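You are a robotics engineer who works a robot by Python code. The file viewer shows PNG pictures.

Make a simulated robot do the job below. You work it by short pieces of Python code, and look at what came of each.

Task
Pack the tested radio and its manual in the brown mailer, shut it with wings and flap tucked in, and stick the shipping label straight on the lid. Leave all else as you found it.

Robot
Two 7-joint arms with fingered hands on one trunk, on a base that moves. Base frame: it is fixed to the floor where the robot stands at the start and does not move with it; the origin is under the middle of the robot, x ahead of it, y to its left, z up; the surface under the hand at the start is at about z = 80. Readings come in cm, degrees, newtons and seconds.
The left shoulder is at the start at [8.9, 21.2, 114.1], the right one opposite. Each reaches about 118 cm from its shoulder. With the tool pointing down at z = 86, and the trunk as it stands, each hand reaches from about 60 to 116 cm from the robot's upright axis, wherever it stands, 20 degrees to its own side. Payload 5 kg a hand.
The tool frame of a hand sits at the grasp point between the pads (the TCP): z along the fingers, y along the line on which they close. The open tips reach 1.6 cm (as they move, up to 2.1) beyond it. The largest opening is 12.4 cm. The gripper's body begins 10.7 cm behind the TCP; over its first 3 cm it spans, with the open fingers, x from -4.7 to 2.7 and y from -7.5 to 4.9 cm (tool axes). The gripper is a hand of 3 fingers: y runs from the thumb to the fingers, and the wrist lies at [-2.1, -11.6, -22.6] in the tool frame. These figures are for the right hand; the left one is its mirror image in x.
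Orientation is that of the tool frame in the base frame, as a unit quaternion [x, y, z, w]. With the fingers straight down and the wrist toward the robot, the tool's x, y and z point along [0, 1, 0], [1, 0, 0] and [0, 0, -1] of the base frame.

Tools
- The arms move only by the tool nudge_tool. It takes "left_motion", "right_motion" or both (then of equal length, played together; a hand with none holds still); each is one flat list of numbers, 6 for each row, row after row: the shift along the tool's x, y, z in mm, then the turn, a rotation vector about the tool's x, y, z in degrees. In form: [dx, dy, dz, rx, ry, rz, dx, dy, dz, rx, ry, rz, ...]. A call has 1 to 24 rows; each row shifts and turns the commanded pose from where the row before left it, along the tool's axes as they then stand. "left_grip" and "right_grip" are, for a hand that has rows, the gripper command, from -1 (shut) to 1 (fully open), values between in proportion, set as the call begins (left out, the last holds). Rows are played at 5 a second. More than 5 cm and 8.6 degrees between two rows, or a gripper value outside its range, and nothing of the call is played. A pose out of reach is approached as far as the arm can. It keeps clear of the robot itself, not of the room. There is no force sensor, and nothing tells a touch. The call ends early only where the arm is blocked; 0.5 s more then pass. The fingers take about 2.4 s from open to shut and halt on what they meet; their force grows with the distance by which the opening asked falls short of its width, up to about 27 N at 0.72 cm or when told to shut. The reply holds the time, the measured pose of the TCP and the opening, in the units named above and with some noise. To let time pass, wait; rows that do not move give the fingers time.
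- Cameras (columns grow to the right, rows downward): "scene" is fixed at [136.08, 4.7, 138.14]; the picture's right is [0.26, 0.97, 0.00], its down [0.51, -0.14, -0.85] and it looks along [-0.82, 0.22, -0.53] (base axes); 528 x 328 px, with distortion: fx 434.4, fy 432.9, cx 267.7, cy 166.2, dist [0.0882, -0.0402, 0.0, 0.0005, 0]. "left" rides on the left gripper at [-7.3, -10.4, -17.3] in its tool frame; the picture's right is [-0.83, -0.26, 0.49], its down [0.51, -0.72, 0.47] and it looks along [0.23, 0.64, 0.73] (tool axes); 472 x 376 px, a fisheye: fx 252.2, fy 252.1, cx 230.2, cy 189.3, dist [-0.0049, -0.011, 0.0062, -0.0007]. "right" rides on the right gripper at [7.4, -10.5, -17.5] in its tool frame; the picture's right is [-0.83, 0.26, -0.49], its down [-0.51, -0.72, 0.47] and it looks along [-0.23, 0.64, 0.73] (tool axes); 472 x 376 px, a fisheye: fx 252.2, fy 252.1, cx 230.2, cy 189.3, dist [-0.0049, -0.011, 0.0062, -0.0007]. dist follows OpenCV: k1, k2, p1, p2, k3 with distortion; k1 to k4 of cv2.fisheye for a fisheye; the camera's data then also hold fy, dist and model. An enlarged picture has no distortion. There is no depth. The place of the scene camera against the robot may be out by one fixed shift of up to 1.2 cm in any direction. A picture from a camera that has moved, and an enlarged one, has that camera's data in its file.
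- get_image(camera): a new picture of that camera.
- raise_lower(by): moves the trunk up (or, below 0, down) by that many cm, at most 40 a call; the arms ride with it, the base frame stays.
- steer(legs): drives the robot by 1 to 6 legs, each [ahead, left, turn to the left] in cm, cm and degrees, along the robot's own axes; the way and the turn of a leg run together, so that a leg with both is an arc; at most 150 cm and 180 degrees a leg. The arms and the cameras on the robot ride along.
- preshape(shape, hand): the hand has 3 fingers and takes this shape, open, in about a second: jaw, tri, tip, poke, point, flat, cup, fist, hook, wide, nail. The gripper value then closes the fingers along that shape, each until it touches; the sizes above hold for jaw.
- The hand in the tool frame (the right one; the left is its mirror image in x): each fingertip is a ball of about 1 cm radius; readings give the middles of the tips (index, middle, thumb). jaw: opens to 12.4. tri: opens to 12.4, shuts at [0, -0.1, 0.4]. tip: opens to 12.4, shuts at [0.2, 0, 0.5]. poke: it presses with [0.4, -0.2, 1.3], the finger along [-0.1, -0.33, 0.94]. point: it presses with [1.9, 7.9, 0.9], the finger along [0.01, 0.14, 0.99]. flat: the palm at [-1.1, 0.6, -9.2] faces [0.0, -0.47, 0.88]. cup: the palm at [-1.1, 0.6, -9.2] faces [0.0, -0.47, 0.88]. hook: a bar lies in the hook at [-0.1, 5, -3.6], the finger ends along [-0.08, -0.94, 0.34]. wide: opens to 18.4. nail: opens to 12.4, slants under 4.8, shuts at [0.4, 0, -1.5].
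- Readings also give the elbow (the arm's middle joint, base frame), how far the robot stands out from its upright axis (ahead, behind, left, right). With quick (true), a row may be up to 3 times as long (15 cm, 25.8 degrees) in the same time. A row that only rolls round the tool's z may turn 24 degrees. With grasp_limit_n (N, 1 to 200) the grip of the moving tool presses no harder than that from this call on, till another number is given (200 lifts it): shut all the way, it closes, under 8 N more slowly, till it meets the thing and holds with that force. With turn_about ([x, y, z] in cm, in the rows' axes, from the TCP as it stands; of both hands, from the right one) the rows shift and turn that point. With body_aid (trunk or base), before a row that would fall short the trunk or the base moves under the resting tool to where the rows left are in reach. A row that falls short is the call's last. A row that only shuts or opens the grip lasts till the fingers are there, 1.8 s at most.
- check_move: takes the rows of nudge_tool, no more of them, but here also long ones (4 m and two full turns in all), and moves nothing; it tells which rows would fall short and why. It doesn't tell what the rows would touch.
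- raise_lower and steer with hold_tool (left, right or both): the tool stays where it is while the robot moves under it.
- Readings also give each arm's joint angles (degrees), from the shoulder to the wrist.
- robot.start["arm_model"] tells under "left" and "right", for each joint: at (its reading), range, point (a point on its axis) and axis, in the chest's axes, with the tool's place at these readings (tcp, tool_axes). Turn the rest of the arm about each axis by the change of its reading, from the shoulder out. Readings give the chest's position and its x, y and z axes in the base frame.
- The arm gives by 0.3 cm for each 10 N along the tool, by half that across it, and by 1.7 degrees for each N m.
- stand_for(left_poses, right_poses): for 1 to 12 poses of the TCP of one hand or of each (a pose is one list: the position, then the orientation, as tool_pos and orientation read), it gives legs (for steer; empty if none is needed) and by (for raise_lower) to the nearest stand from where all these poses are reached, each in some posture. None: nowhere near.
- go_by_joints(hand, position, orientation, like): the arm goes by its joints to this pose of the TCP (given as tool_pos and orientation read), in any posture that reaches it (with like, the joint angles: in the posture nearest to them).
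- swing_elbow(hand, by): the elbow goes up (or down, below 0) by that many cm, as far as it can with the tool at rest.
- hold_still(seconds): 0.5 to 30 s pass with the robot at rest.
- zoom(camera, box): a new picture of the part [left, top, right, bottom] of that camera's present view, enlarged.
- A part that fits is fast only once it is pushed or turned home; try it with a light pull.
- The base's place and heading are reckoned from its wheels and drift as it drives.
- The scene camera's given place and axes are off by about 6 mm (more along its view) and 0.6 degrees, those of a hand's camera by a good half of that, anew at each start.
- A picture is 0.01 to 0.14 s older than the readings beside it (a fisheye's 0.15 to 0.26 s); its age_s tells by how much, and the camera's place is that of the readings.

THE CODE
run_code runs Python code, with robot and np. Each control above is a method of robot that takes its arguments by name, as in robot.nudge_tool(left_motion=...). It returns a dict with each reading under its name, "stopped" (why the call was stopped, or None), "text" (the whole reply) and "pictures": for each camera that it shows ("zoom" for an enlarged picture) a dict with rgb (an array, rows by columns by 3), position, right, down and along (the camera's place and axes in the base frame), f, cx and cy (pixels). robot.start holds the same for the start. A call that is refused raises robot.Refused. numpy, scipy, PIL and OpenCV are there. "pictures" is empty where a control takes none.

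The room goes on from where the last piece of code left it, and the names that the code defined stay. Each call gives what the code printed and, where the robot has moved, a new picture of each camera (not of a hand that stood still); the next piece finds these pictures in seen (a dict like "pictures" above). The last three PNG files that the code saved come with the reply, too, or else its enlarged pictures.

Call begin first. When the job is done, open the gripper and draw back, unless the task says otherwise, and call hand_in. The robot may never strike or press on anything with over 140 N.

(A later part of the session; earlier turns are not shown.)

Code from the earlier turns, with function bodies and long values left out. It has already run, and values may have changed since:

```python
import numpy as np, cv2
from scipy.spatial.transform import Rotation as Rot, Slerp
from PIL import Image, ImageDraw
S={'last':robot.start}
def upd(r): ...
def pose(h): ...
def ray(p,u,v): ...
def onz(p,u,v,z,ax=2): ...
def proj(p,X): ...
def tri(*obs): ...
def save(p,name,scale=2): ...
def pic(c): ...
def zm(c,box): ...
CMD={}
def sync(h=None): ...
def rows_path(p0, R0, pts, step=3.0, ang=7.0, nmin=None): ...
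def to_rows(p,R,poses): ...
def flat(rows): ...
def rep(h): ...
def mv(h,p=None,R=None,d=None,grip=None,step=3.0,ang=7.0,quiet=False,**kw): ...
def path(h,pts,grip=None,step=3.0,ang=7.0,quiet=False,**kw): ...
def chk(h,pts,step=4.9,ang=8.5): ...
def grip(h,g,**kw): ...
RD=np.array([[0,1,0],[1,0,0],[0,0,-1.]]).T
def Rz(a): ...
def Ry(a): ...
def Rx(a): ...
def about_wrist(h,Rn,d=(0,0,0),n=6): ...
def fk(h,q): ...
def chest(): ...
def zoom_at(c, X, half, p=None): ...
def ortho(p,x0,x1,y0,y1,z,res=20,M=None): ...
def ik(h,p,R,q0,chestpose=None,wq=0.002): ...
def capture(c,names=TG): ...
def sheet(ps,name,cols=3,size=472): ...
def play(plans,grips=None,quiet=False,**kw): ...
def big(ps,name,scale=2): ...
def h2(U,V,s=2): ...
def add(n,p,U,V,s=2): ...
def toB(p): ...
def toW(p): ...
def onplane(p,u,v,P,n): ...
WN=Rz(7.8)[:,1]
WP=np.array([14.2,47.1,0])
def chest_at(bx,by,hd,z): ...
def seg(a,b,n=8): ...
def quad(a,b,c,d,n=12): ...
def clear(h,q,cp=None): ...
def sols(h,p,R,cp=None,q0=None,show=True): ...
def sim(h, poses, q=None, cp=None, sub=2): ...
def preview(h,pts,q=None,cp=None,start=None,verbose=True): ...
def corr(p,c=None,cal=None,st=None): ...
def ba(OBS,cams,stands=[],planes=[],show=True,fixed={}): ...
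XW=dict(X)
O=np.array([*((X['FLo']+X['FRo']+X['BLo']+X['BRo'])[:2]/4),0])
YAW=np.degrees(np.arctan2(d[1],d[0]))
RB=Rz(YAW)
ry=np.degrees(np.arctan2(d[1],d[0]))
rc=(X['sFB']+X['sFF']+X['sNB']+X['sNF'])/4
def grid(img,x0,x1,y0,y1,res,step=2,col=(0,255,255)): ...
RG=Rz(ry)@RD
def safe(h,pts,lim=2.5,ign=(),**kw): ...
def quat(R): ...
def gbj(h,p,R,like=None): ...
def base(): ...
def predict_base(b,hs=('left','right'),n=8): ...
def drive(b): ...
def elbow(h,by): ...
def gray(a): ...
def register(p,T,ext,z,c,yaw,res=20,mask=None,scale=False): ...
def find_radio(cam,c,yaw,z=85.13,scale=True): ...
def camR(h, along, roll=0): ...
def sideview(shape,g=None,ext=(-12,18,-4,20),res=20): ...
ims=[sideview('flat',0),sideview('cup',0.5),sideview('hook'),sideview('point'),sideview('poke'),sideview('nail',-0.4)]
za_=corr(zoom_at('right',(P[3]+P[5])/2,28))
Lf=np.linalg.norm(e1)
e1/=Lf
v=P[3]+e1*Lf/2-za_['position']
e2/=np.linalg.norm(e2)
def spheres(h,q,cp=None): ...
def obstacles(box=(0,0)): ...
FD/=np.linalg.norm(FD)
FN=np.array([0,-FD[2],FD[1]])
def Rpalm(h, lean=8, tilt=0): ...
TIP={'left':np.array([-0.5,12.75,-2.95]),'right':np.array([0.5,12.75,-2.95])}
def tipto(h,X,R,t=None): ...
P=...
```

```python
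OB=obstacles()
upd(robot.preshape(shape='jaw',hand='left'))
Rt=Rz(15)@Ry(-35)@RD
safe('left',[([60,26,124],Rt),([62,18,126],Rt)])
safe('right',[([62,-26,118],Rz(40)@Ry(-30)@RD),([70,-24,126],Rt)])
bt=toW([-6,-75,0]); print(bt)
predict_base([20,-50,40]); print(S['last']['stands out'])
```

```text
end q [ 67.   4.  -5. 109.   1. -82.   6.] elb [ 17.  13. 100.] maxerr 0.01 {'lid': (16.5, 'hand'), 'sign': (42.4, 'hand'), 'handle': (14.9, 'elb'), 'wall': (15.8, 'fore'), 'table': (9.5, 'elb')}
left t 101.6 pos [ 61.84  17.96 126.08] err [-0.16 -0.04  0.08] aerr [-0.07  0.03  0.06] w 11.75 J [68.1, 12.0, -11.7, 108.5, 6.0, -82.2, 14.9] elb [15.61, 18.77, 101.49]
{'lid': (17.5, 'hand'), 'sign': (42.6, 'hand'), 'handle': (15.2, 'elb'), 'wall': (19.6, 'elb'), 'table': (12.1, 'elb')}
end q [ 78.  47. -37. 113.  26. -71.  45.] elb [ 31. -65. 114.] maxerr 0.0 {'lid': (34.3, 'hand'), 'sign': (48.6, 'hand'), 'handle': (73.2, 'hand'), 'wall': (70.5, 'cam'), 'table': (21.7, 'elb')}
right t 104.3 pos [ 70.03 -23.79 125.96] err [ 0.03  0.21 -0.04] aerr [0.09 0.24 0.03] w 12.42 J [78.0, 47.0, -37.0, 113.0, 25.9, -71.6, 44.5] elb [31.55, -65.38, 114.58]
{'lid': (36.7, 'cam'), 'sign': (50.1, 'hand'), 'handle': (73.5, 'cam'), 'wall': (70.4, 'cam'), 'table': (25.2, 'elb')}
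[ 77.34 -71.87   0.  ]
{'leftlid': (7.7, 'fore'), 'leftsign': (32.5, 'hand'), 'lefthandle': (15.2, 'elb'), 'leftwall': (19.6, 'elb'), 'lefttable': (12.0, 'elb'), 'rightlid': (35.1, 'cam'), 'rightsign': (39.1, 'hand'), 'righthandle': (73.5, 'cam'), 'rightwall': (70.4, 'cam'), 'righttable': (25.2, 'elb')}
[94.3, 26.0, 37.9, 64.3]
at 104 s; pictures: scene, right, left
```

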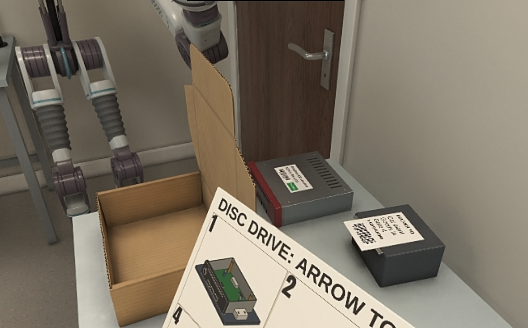

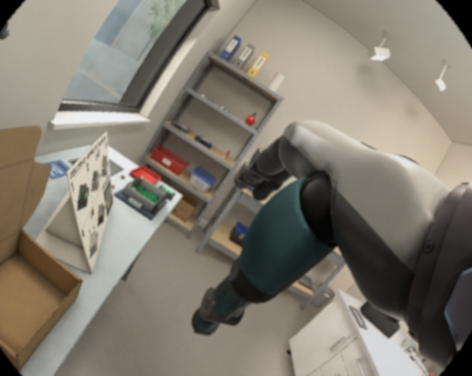

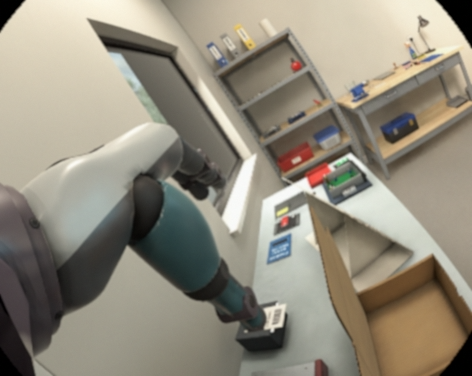

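```python
for b in [(-2,-36,22),(15,-55,38),(40,-72,58),(62,-76,80),(77.3,-71.9,97.5)]:
    b0=base(); w=predict_base([b[0],b[1],b0[2]],n=4) if False else None
    import io,contextlib
    with contextlib.redirect_stdout(io.StringIO()):
        w1=predict_base([b[0],b[1],b0[2]],n=5); w2=predict_base(b,n=5)
    m=min(min(v[0] for v in w1.values()),min(v[0] for v in w2.values())); print(b,'min clear',m)
    if m<4: print(w1,w2); break
    r=drive(b)
    if r['stopped']: break
rep('left');rep('right')
```

```text
(-2, -36, 22) min clear 9.9
base [ -1.64 -37.28  21.8 ] [94.2, 26.0, 37.8, 64.4]
(15, -55, 38) min clear 10.7
base [ 15.23 -55.19  37.6 ] [94.2, 26.0, 37.7, 64.5]
(40, -72, 58) min clear 12.1
base [ 40.8  -72.29  58.8 ] [94.2, 26.0, 37.7, 64.5]
(62, -76, 80) min clear 12.1
base [ 62.06 -76.14  79.6 ] [94.2, 26.0, 37.8, 64.3]
(77.3, -71.9, 97.5) min clear 12.1
base [ 78.04 -72.41  97.9 ] [94.2, 26.0, 37.7, 64.5]
left t 125.2 pos [ 49.46  11.8  126.37] err [0. 0. 0.] aerr [0. 0. 0.] w 11.75 J [68.0, 12.0, -11.7, 108.5, 6.1, -82.1, 14.9] elb [42.55, -34.21, 101.28]
right t 125.2 pos [ 92.06  14.39 126.1 ] err [0. 0. 0.] aerr [0. 0. 0.] w 12.42 J [77.8, 47.0, -36.9, 113.1, 25.7, -71.4, 44.5] elb [127.47, -29.01, 114.31]
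at 125 s; pictures: scene, right, left
```

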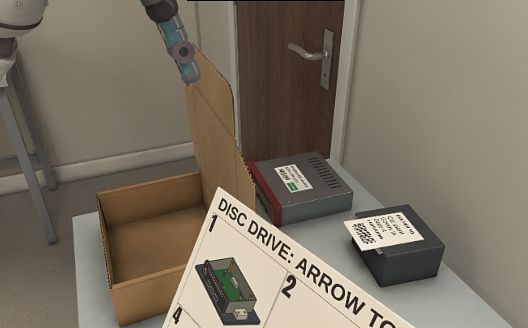

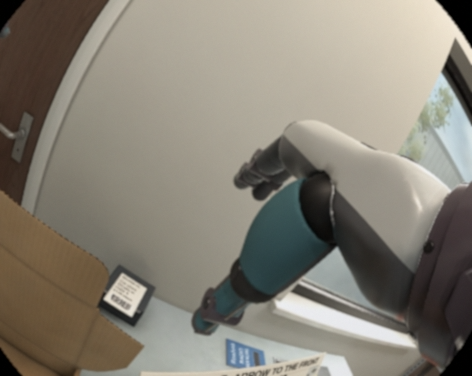

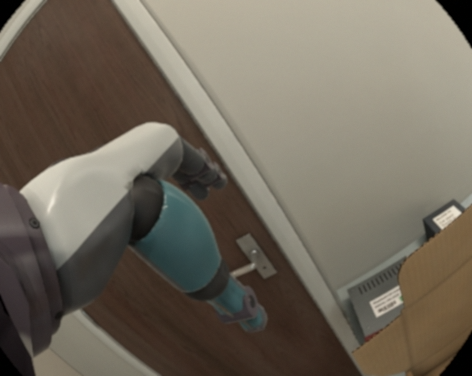

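```python
O0=O.copy();RB0=RB.copy();YAW0=YAW
XB={k:(v-O0)@RB0 for k,v in XW.items()}
SIGNB=[toB(p) for p in [(99.8,-2.7,80.7),(143,18,80.7),(134,31.5,106),(90.9,10.8,106)]]; WPB=toB(WP); WNB=RB.T@WN; HANB=[toB((30,44,101.5)),toB((18,42.5,101.5))]
RADB=(toB(rc),ry-YAW); print(RADB,SIGNB,WPB,WNB,HANB,{k:XB[k] for k in ('lFB','lFF','lNB','lNF','tc')})
def cB(p):
    q=corr(p,st=False); o,Rr=(O0,RB0) if p['cam']=='scene' else (O,RB)
    q['position']=(q['position']-o)@Rr
    for k in ('right','down','along'): q[k]=q[k]@Rr
    return q
RN=Rz(90)@RD   # natural down pose in B frame
def zB(c,X,half,p=None):
    Xw=(np.array(X,float)@RB0.T+O0) if c=='scene' else toW(X)
    z=zoom_at(c,Xw,half,p); return None if z is None else cB(z)
def rawB(c): return cB(dict(pic(c),cam=c))
def poseB(h): p,R=pose(h); return toB(p),RB.T@R
def cmdB(h): p,R=CMD[h]; return toB(p),RB.T@R
def go(h,*pts,**kw): return safe(h,[(toW(p),RB@R) for p,R in pts],**kw)
def pv(h,*pts,**kw): return preview(h,[(toW(p),RB@R) for p,R in pts],**kw)
def rep(h):
    r=S['last'];p,R=pose(h)
    e=RB.T@(p-CMD[h][0]); ea=RB.T@np.degrees(Rot.from_matrix(R@CMD[h][1].T).as_rotvec())
    print(h,'t',r['time'],'B',toB(p),'err',e,'aerr',ea,'w',r[h+'_gripper_width'],'J',np.round(r[h+'_joint angles']).astype(int).tolist(),'elbB',toB(r[h+'_elbow']).round(0))
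def obstacles(box=(0,0),lid=True):
    global WP,WN
    o={}; b=np.array([box[0],box[1],0])
    if lid: o['lid']=np.concatenate([quad(*[toW(b+p) for p in [(-11.6,10,89),(11.6,10,89),(11.6,10,116.2),(-11.6,10,116.2)]]),quad(*[toW(b+p) for p in [(-19,10,93),(19,10,93),(19,10,107),(-19,10,107)]])])
    o['sign']=quad(*[toW(p) for p in SIGNB],24); o['handle']=seg(*[toW(p) for p in HANB]); WP=toW(WPB); WN=RB@WNB
    return o
go('left',([-22,-8,122],RN),([-16,-10,108],RN))
go('right',([14,-8,124],RN),([12,-10,115],RN))
zl=zB('left',[-3,-2,86],18); zr=zB('right',[-3,-2,86],18)
def mark(p,pts,s=2,col=(0,255,0)):
    im=Image.fromarray(np.array(p['rgb'],np.uint8)); im=im.resize((im.width*s,im.height*s),Image.BICUBIC); D=ImageDraw.Draw(im)
    for u,v in proj(p,pts):
        u=(u+.5)*s-.5;v=(v+.5)*s-.5; D.ellipse([u-3,v-3,u+3,v+3],outline=col)
    return np.array(im)
LM=['FLo','FRo','BLo','BRo','tc','sg']
big([mark(zl,[XB[k] for k in LM]),mark(zr,[XB[k] for k in LM])],'a.png',1)
```

```text
(array([-7.51, 31.5 ,  0.  ]), np.float64(-3.0664552222617267)) [array([25.29, -9.35, 80.7 ]), array([70.82,  5.54, 80.7 ]), array([ 63.66,  20.1 , 106.  ]), array([ 18.23,   5.2 , 106.  ])] [-53.08  51.19   0.  ] [-0.01  1.    0.  ] [array([-37.82,  46.05, 101.5 ]), array([-49.92,  46.13, 101.5 ])] {'lFB': array([20.94, 39.85, 87.77]), 'lFF': array([19.34, 28.64, 87.63]), 'lNB': array([13.47, 41.21, 87.76]), 'lNF': array([11.83, 29.68, 87.61]), 'tc': array([-18.75, -15.64,  80.3 ])}
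end q [  71.   36.  -43.  125.   37. -106.   55.] elb [ 26. -40. 107.] maxerr 0.03 {'lid': (16.5, 'hand'), 'sign': (36.1, 'hand'), 'handle': (53.0, 'hand'), 'wall': (44.0, 'hand'), 'table': (12.5, 'elb')}
left t 130.5 B [-16.25  -9.93 107.93] err [-0.25  0.07 -0.07] aerr [-0.23  0.01  0.3 ] w 11.75 J [78, 40, -51, 125, 42, -101, 61] elbB [-56. -37. 112.]
{'lid': (16.6, 'hand'), 'sign': (36.1, 'hand'), 'handle': (58.5, 'hand'), 'wall': (57.3, 'hand'), 'table': (22.4, 'elb')}
end q [  78.   44.  -40.  125.   49. -105.   54.] elb [126. -28. 114.] maxerr 0.0 {'lid': (18.2, 'hand'), 'sign': (22.1, 'hand'), 'handle': (75.0, 'hand'), 'wall': (47.0, 'hand'), 'table': (24.3, 'elb')}
right t 133.2 B [ 11.77  -9.93 114.99] err [-0.23  0.07 -0.01] aerr [ 0.23 -0.01 -0.04] w 12.42 J [87, 50, -51, 125, 53, -99, 60] elbB [ 50. -38. 119.]
{'lid': (18.3, 'hand'), 'sign': (22.2, 'hand'), 'handle': (74.9, 'hand'), 'wall': (57.5, 'hand'), 'table': (29.8, 'elb')}
at 134 s; pictures: scene, right, left, a.png
```

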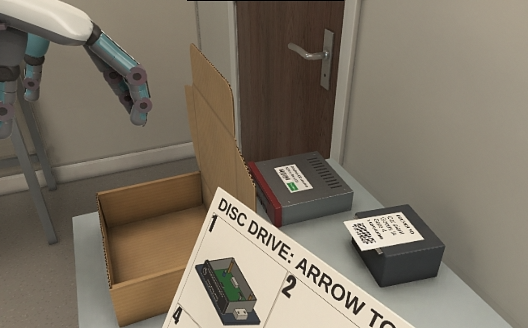

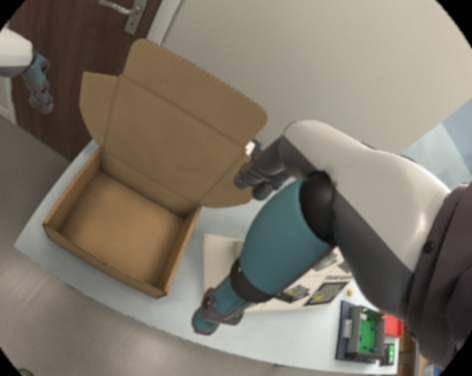

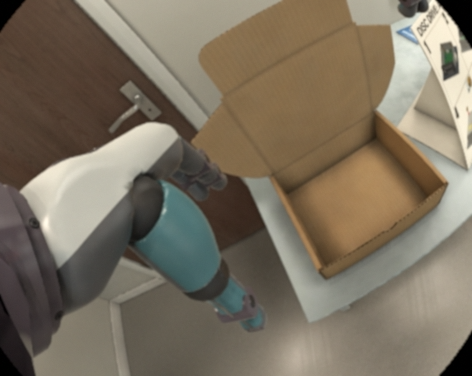

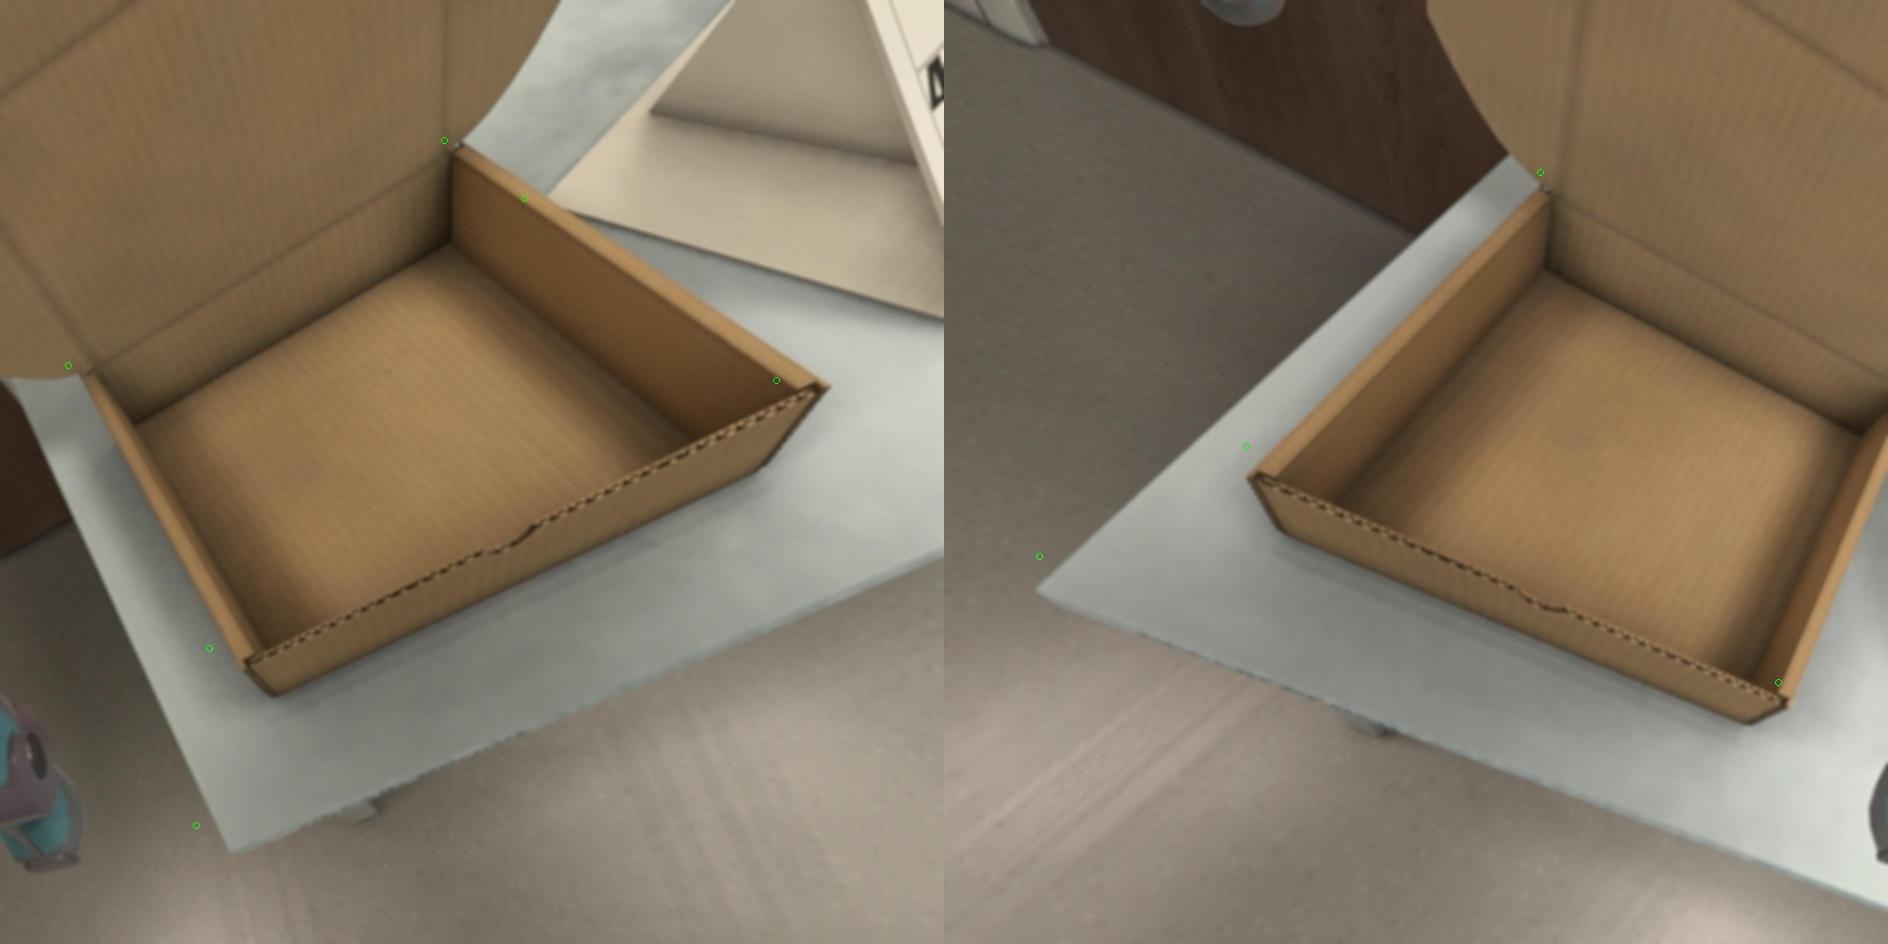

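```python
def fit2d(A,Bp):
    A=np.array(A)[:,:2];Bp=np.array(Bp)[:,:2]; a=A-A.mean(0);b=Bp-Bp.mean(0)
    th=np.degrees(np.arctan2(np.sum(a[:,0]*b[:,1]-a[:,1]*b[:,0]),np.sum(a*b))); R=Rz(th)[:2,:2]; t=Bp.mean(0)-R@A.mean(0)
    return np.r_[t,0],th,(A@R.T+t-Bp)
def reloc(pairs):
    global O,RB,YAW
    t,th,res=fit2d([p[0] for p in pairs],[p[1] for p in pairs]); print('shift',t,th,'res',res.round(2).tolist())
    O=toW(t); YAW+=th; RB=Rz(YAW)
pairs=[]
for p,d in ((zl,dict(FLo=(243,665),FRo=(831,387),BRo=(463,144),BLo=(84,375),tc=(231,852))),(zr,dict(FLo=(303,479),FRo=(846,706),BLo=(595,191),tc=(91,590)))):
    for k,uv in d.items(): pairs.append((XB[k],onz(p,*h2(*uv),XB[k][2])))
print(tri((zl,*h2(243,665)),(zr,*h2(303,479))),tri((zl,*h2(831,387)),(zr,*h2(846,706))),tri((zl,*h2(231,852)),(zr,*h2(91,590))))
reloc(pairs); OB=obstacles()
```

```text
(array([-11.81, -11.31,  88.88]), array([0.1, 0.1])) (array([ 13.8 , -10.93,  88.58]), array([0.17, 0.17])) (array([-17.49, -17.12,  81.06]), array([0.23, 0.23]))
shift [ 0.8 -1.1  0. ] 0.9085008726213799 res [[-0.11, 0.04], [-0.03, 0.22], [0.19, 0.05], [-0.0, 0.05], [-0.08, 0.26], [-0.02, -0.15], [-0.06, -0.14], [-0.04, -0.14], [0.13, -0.19]]
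at 134 s; pictures: none, as the robot has not moved
```

```python
go('right',([24,-14,120],RN))
RP=Rx(15)@RN
go('left',([-0.3,-11.5,97],RP),grip=-0.1)
go('left',([-0.3,-9.95,90],RP),([-0.3,-9.95,86.3],RP),step=1.5,ign=('table',))
zl=zB('left',[0,-9,87],9); zsn=zB('scene',[0,-10,88],10); zr=zB('right',[0,-9,87],9)
big([zl,zsn,zr],'a.png',1.2)
```

```text
end q [ 84.  68. -42. 128.  67. -92.  50.] elb [139. -39. 124.] maxerr 0.02 {'lid': (18.8, 'hand'), 'sign': (22.6, 'hand'), 'handle': (76.4, 'hand'), 'wall': (57.4, 'hand'), 'table': (30.7, 'elb')}
right t 137.8 B [ 23.87 -14.08 119.9 ] err [-0.13 -0.08 -0.1 ] aerr [ 0.33 -0.14  0.09] w 12.42 J [84, 68, -41, 129, 66, -92, 50] elbB [ 58. -50. 124.]
{'lid': (26.9, 'hand'), 'sign': (28.3, 'hand'), 'handle': (87.3, 'hand'), 'wall': (61.6, 'hand'), 'table': (34.6, 'elb')}
end q [  72.   25.  -71.  124.    7. -100.   74.] elb [ 35. -36. 103.] maxerr 0.02 {'lid': (15.5, 'hand'), 'sign': (22.9, 'hand'), 'handle': (58.2, 'hand'), 'wall': (56.7, 'hand'), 'table': (14.1, 'elb')}
left t 139.8 B [ -0.44 -11.49  96.98] err [-0.14  0.01 -0.02] aerr [-0.03 -0.05 -0.08] w 5.52 J [72, 25, -71, 124, 7, -100, 74] elbB [-45. -32. 103.]
{'lid': (20.3, 'hand'), 'sign': (22.9, 'hand'), 'handle': (67.4, 'hand'), 'wall': (61.7, 'hand'), 'table': (14.0, 'elb')}
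end q [ 66.  26. -76. 116.   0. -90.  78.] elb [ 35. -40. 100.] maxerr 0.0 {'lid': (18.6, 'hand'), 'sign': (20.9, 'hand'), 'handle': (65.8, 'hand'), 'wall': (60.1, 'hand'), 'table': (10.8, 'elb')}
left t 141.9 B [-0.43 -9.86 86.13] err [-0.13  0.09 -0.17] aerr [-0.14 -0.04 -0.08] w 5.55 J [66, 26, -76, 116, 0, -89, 78] elbB [-46. -36. 100.]
{'lid': (18.7, 'hand'), 'sign': (21.0, 'hand'), 'handle': (65.9, 'hand'), 'wall': (60.1, 'hand'), 'table': (10.7, 'elb')}
at 142 s; pictures: scene, right, left, a.png
```

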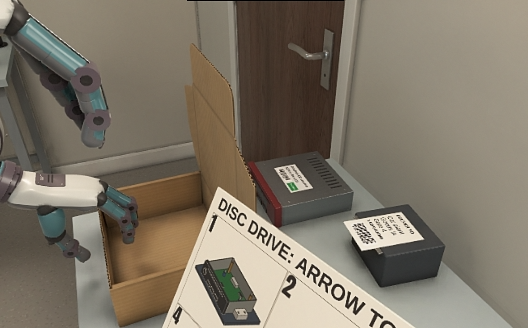

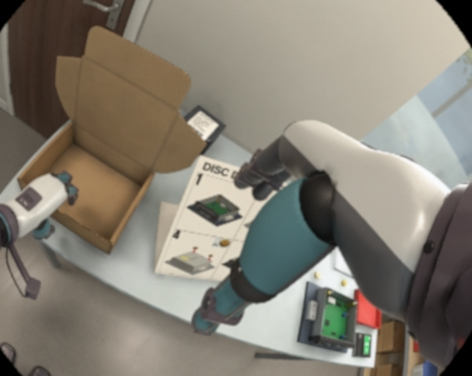

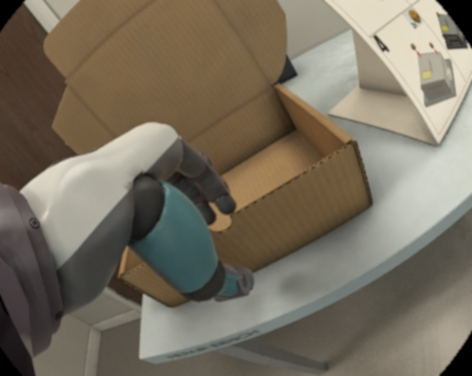

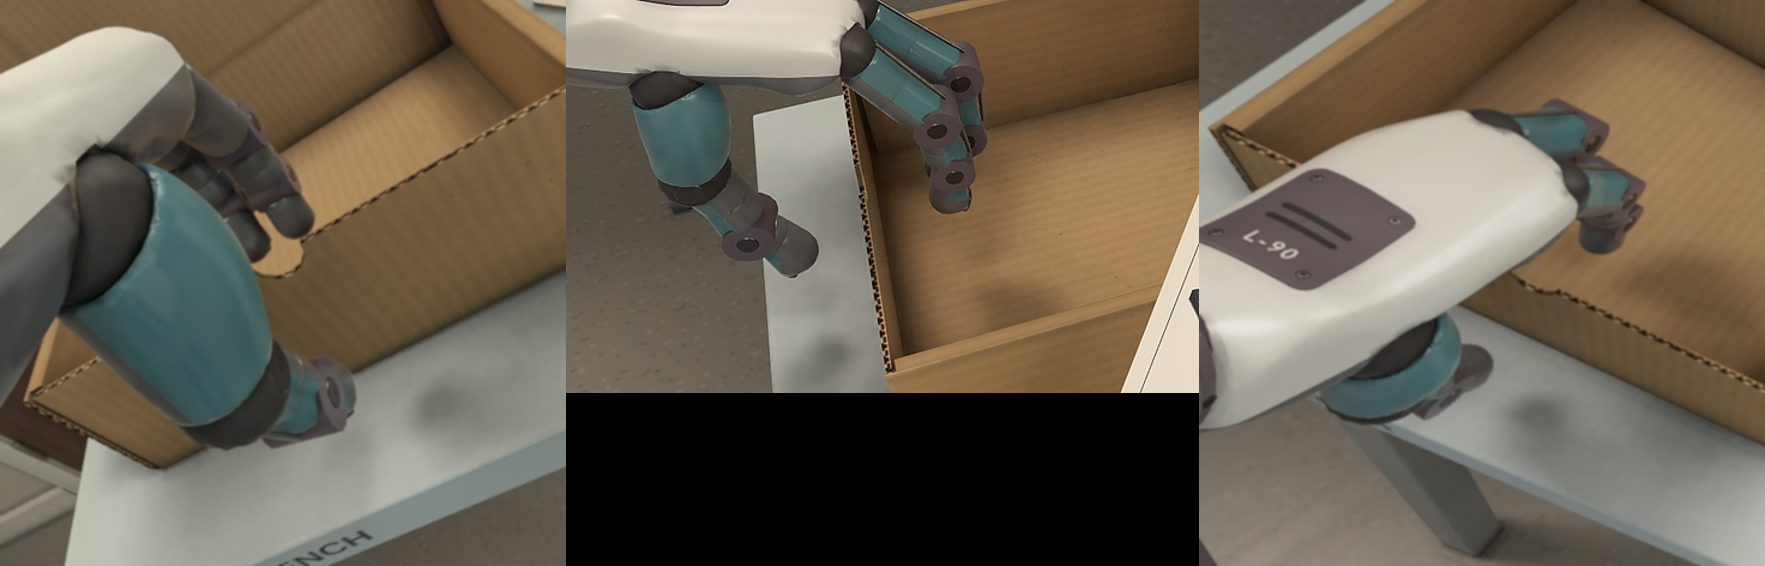

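```python
def gB(h,d=None,p=None,R=None,**kw):
    p0,R0=cmdB(h); q=(p0 if p is None else np.array(p,float))+(0 if d is None else np.array(d,float))
    return path(h,[(toW(q),RB@(R0 if R is None else R))],**kw)
gB('left',d=[0.1,-0.1,-0.4])
grip('left',-0.75); grip('left',-1)
gB('left',d=[0,0,2.5],step=0.5)
zsn=zB('scene',[0,0,90],22); zr=zB('right',[0,0,90],20)
big([zsn,zr],'a.png',1.5)
```

```text
left t 142.4 B [-0.37 -9.97 85.72] err [-0.17  0.08 -0.18] aerr [-0.14 -0.04 -0.08] w 5.55 J [66, 26, -76, 116, 0, -89, 78] elbB [-46. -36. 100.]
left width 1.52 [[-0.79, 1.57, 0.5], [1.59, 1.57, 0.44], [-0.05, -1.72, 0.33]]
left width 0.01 [[-1.05, 0.82, 0.51], [1.53, 0.91, 0.44], [-0.13, -0.93, 0.35]]
left t 147.4 B [-0.3  -9.91 88.27] err [-0.1   0.14 -0.13] aerr [-0.26 -0.15 -0.09] w 0.0 J [67, 26, -74, 117, 1, -91, 76] elbB [-45. -35. 100.]
at 147 s; pictures: scene, left, a.png
```

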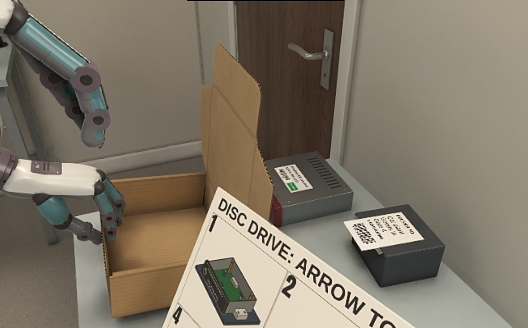

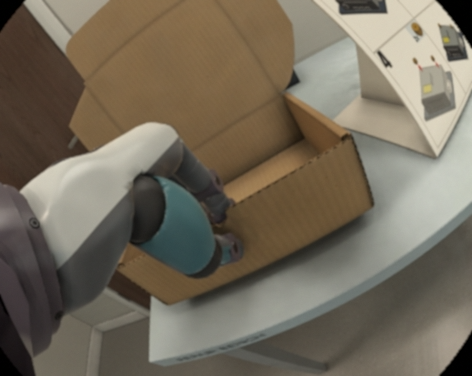

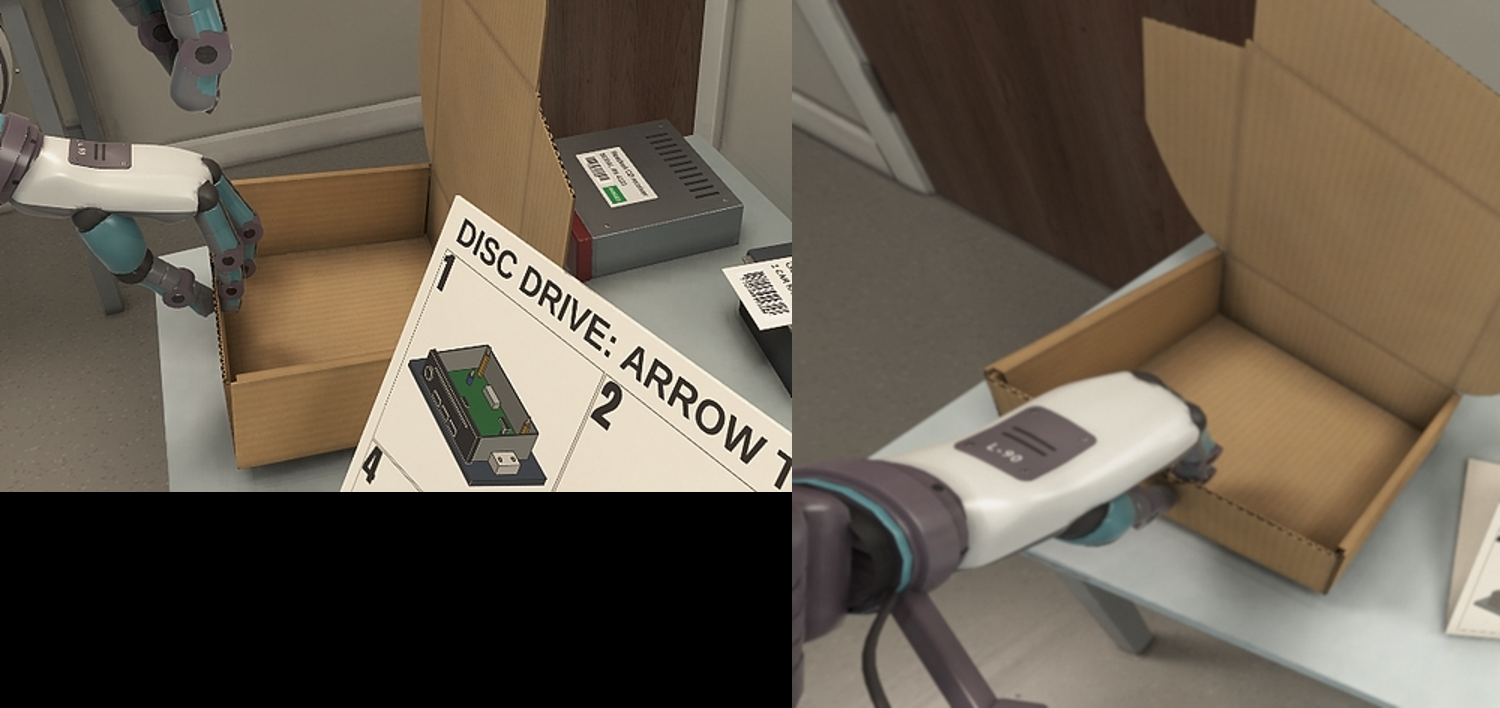

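```python
gB('left',d=[-1,0,3.0],R=Rx(32)@RN,step=0.5,ang=2.5)
zsn=zB('scene',[0,0,90],22); zr=zB('right',[0,0,90],20)
print(S['last']['left_fingertips'])
big([zsn,zr],'a.png',1.5)
```

```text
left t 149.3 B [ -1.22 -10.02  91.22] err [-0.02  0.03 -0.18] aerr [-0.33  0.02 -0.05] w 0.0 J [66, 28, -81, 121, -18, -91, 81] elbB [-47. -36. 100.]
[[-0.85, 0.86, 0.54], [1.52, 0.97, 0.53], [0.23, -0.85, 0.22]]
at 149 s; pictures: scene, left, a.png
```

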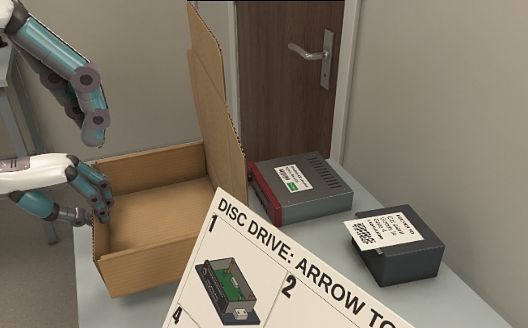

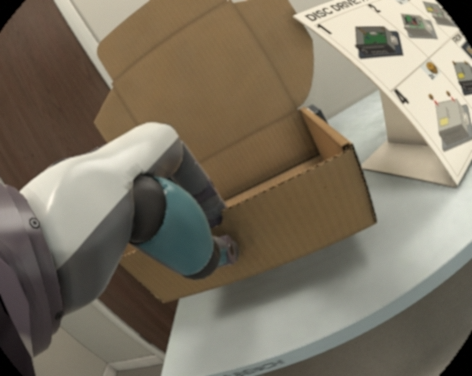

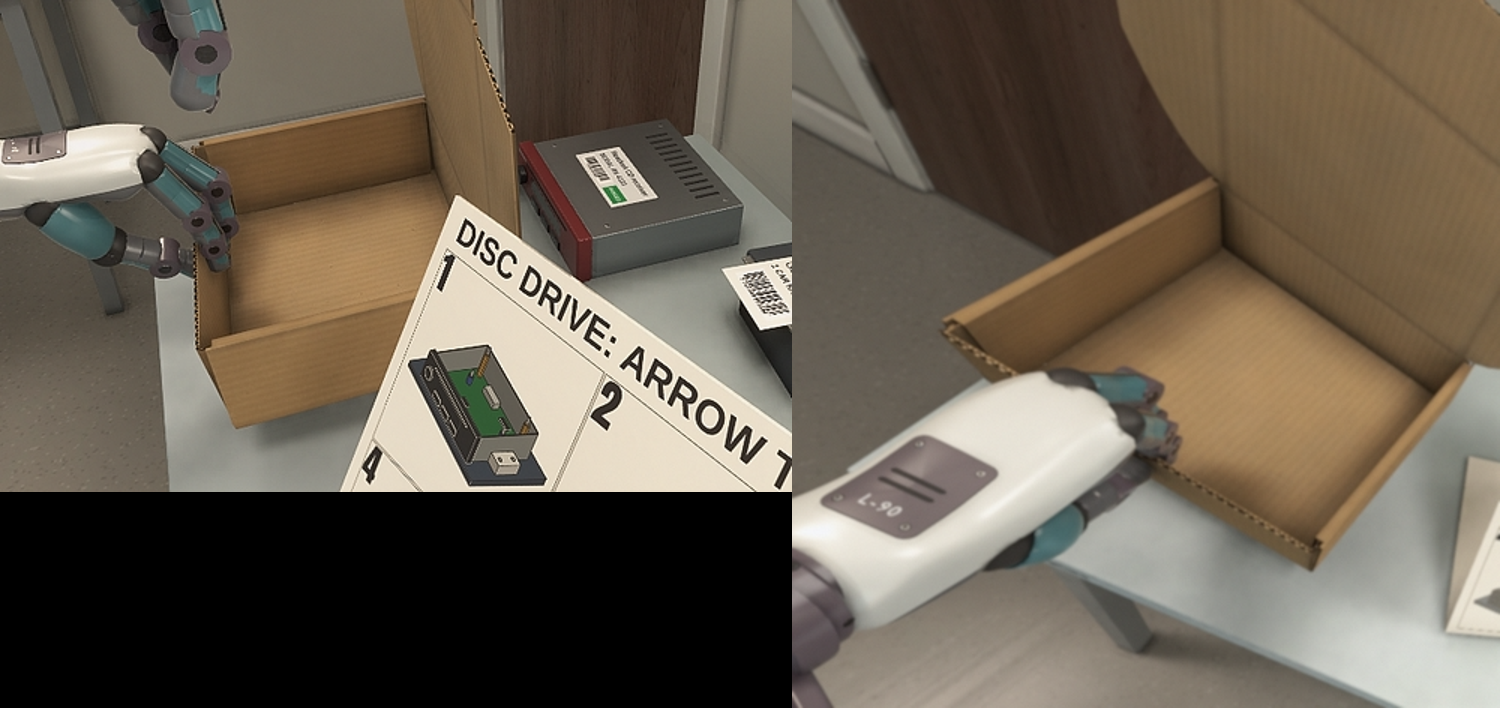

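```python
a=pic('left')['rgb']; upd(robot.hold_still(seconds=6)); b=pic('left')['rgb']
def shift(a,b,box):
    g1=gray(np.array(a,np.uint8))[box[1]:box[3],box[0]:box[2]];g2=gray(np.array(b,np.uint8))[box[1]:box[3],box[0]:box[2]]
    W=np.eye(2,3,dtype=np.float32); cc,W=cv2.findTransformECC(g1,g2,W,cv2.MOTION_TRANSLATION,(3,50,1e-5),None,3); return W[:,2]
sh=shift(a,b,(290,100,385,240)); print(sh)
OB=obstacles(lid=False)
if np.linalg.norm(sh)<1.5:
    go('left',([-38,-10.05,91.5],Rx(32)@RN),step=2)
    print(shift(a,pic('left')['rgb'],(300,150,350,215)))
```

```text
[-2.7   1.22]
at 155 s; pictures: scene
```

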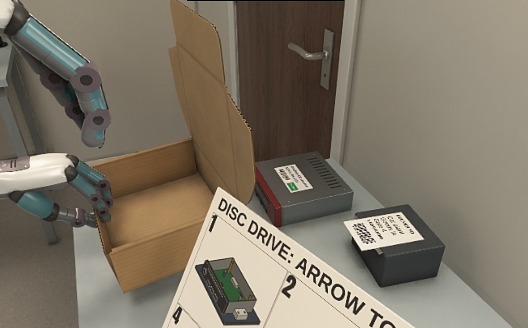

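```python
print(S['last']['left_fingertips'],S['last']['left_gripper_width'])
zsn=zB('scene',[-1,-10,91],7); zl=zB('left',[-1,-10,91],7); zr=zB('right',[0,0,90],20)
big([zsn,zl,zr],'a.png',1.25)
big([a,b],'b.png',1.5)
```

```text
[[-0.5, 0.9, 0.43], [1.62, 0.78, 0.46], [0.03, -0.87, 0.27]] 0.0
at 155 s; pictures: a.png, b.png
```

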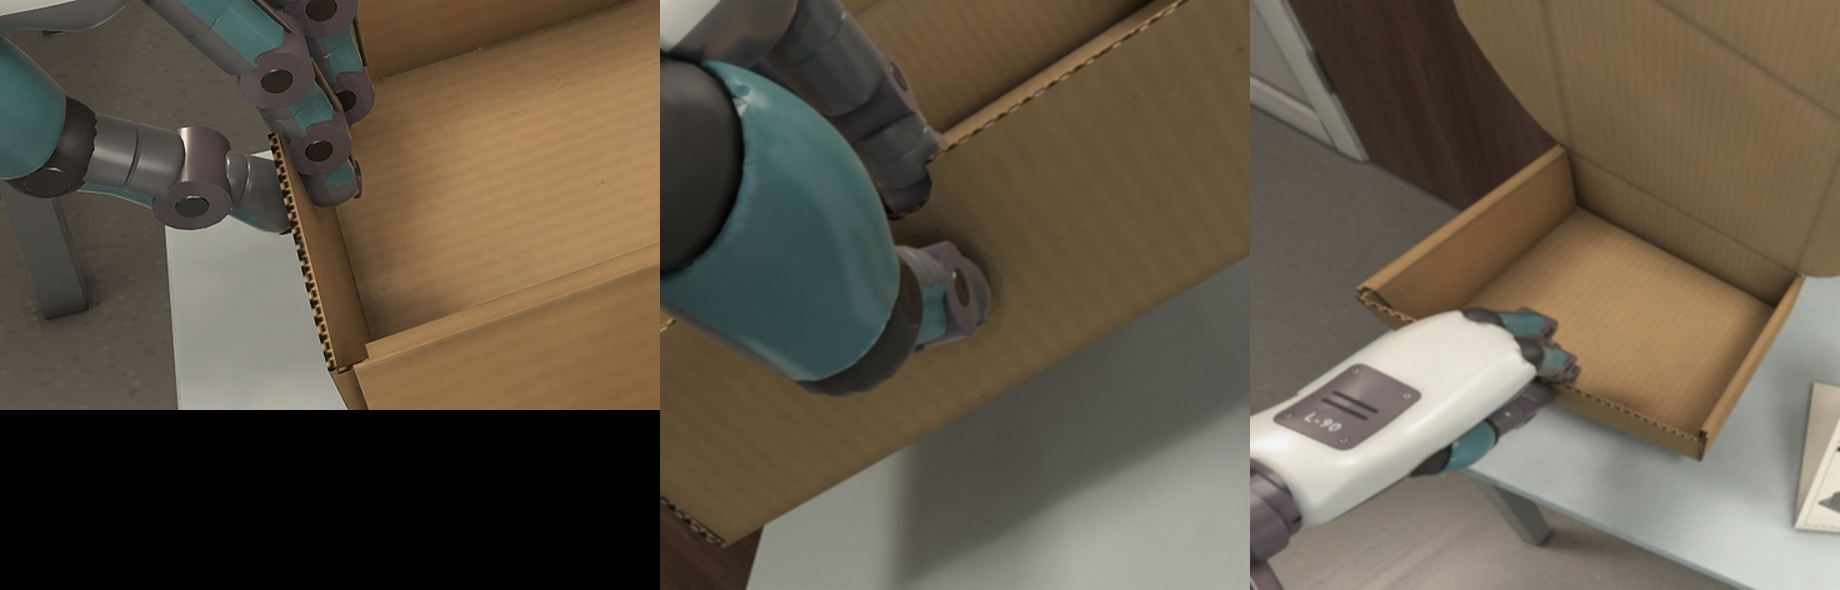

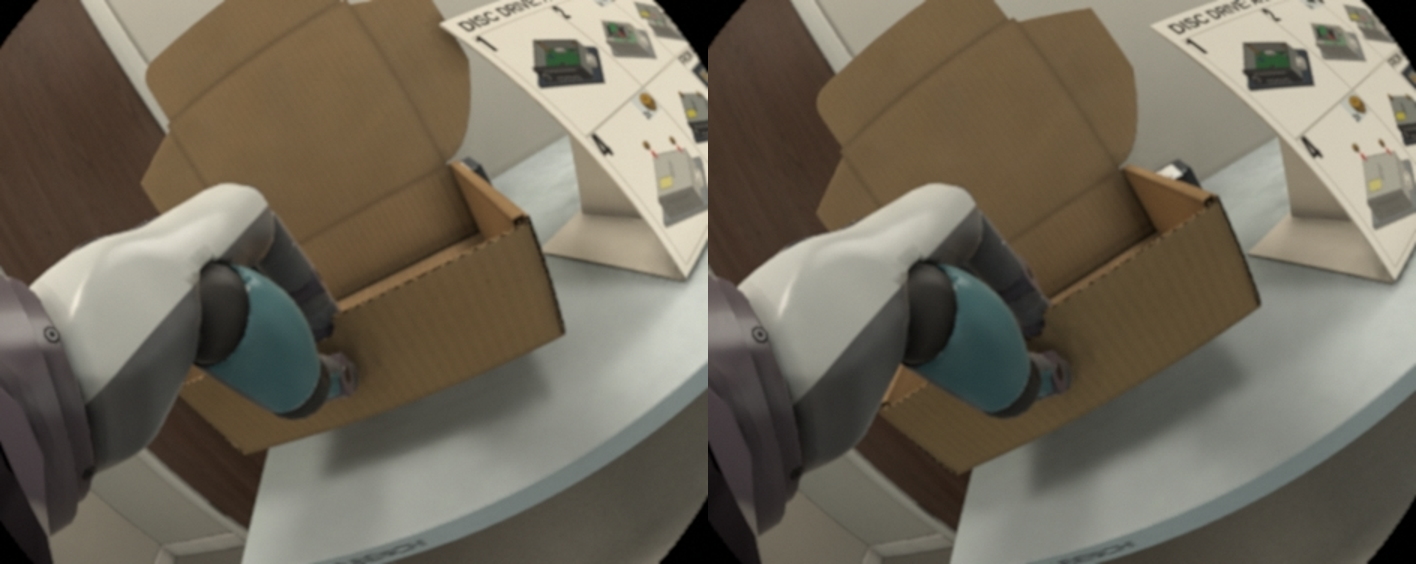

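```python
ims=[pic('left')['rgb']]
for i in range(3):
    r=upd(robot.hold_still(seconds=5)); ims.append(pic('left')['rgb']); print(r['left_fingertips'],shift(ims[-2],ims[-1],(290,100,385,240)))
big([ims[0],ims[-1]],'b.png',1.5)
```

```text
[[-0.81, 0.94, 0.55], [1.58, 0.83, 0.46], [0.01, -0.88, 0.28]] [ 2.91 -0.02]
[[-0.83, 0.84, 0.52], [1.58, 0.83, 0.46], [0.01, -0.88, 0.28]] [0.21 0.3 ]
[[-0.89, 0.71, 0.37], [1.5, 0.97, 0.4], [0.09, -0.99, 0.3]] [4.1  1.77]
at 170 s; pictures: scene, b.png
```

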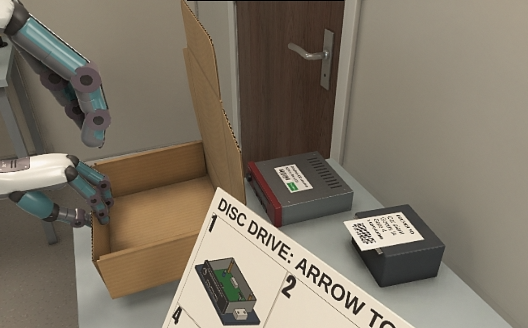

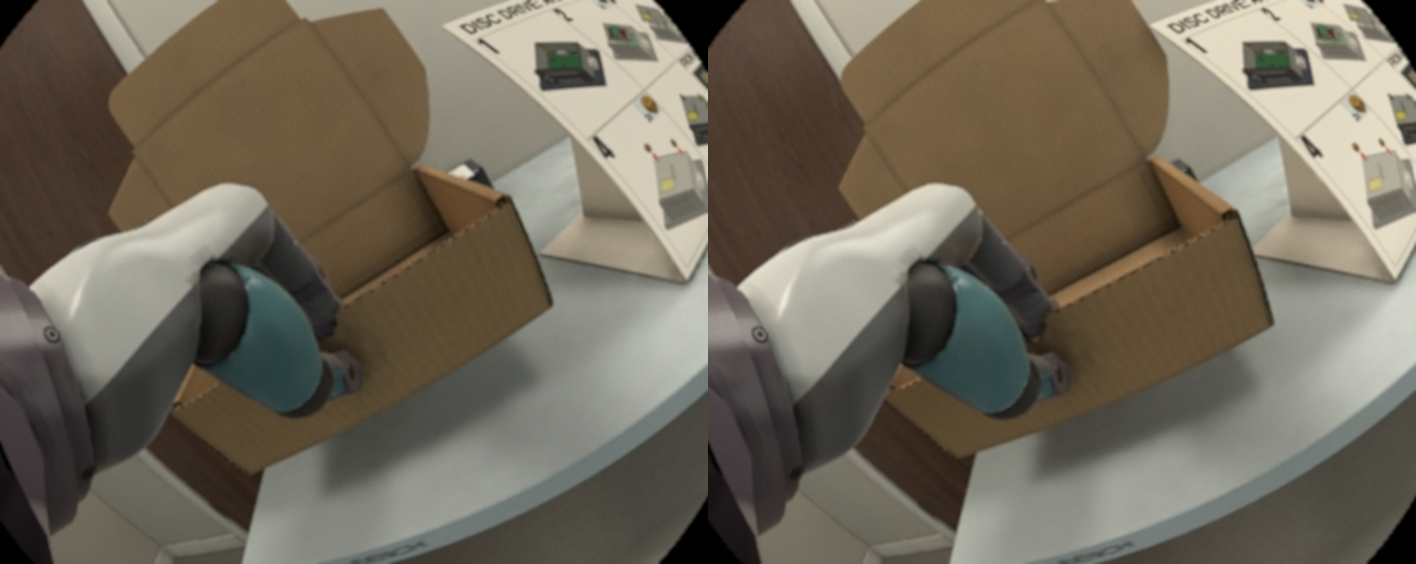

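```python
zl2=zB('left',[-1,-10,91],7); zs2=zB('scene',[-1,-10,91],7)
big([zl,zl2],'a.png',1.6); big([zsn,zs2],'b.png',1.6)
```

```text
at 170 s; pictures: a.png, b.png
```

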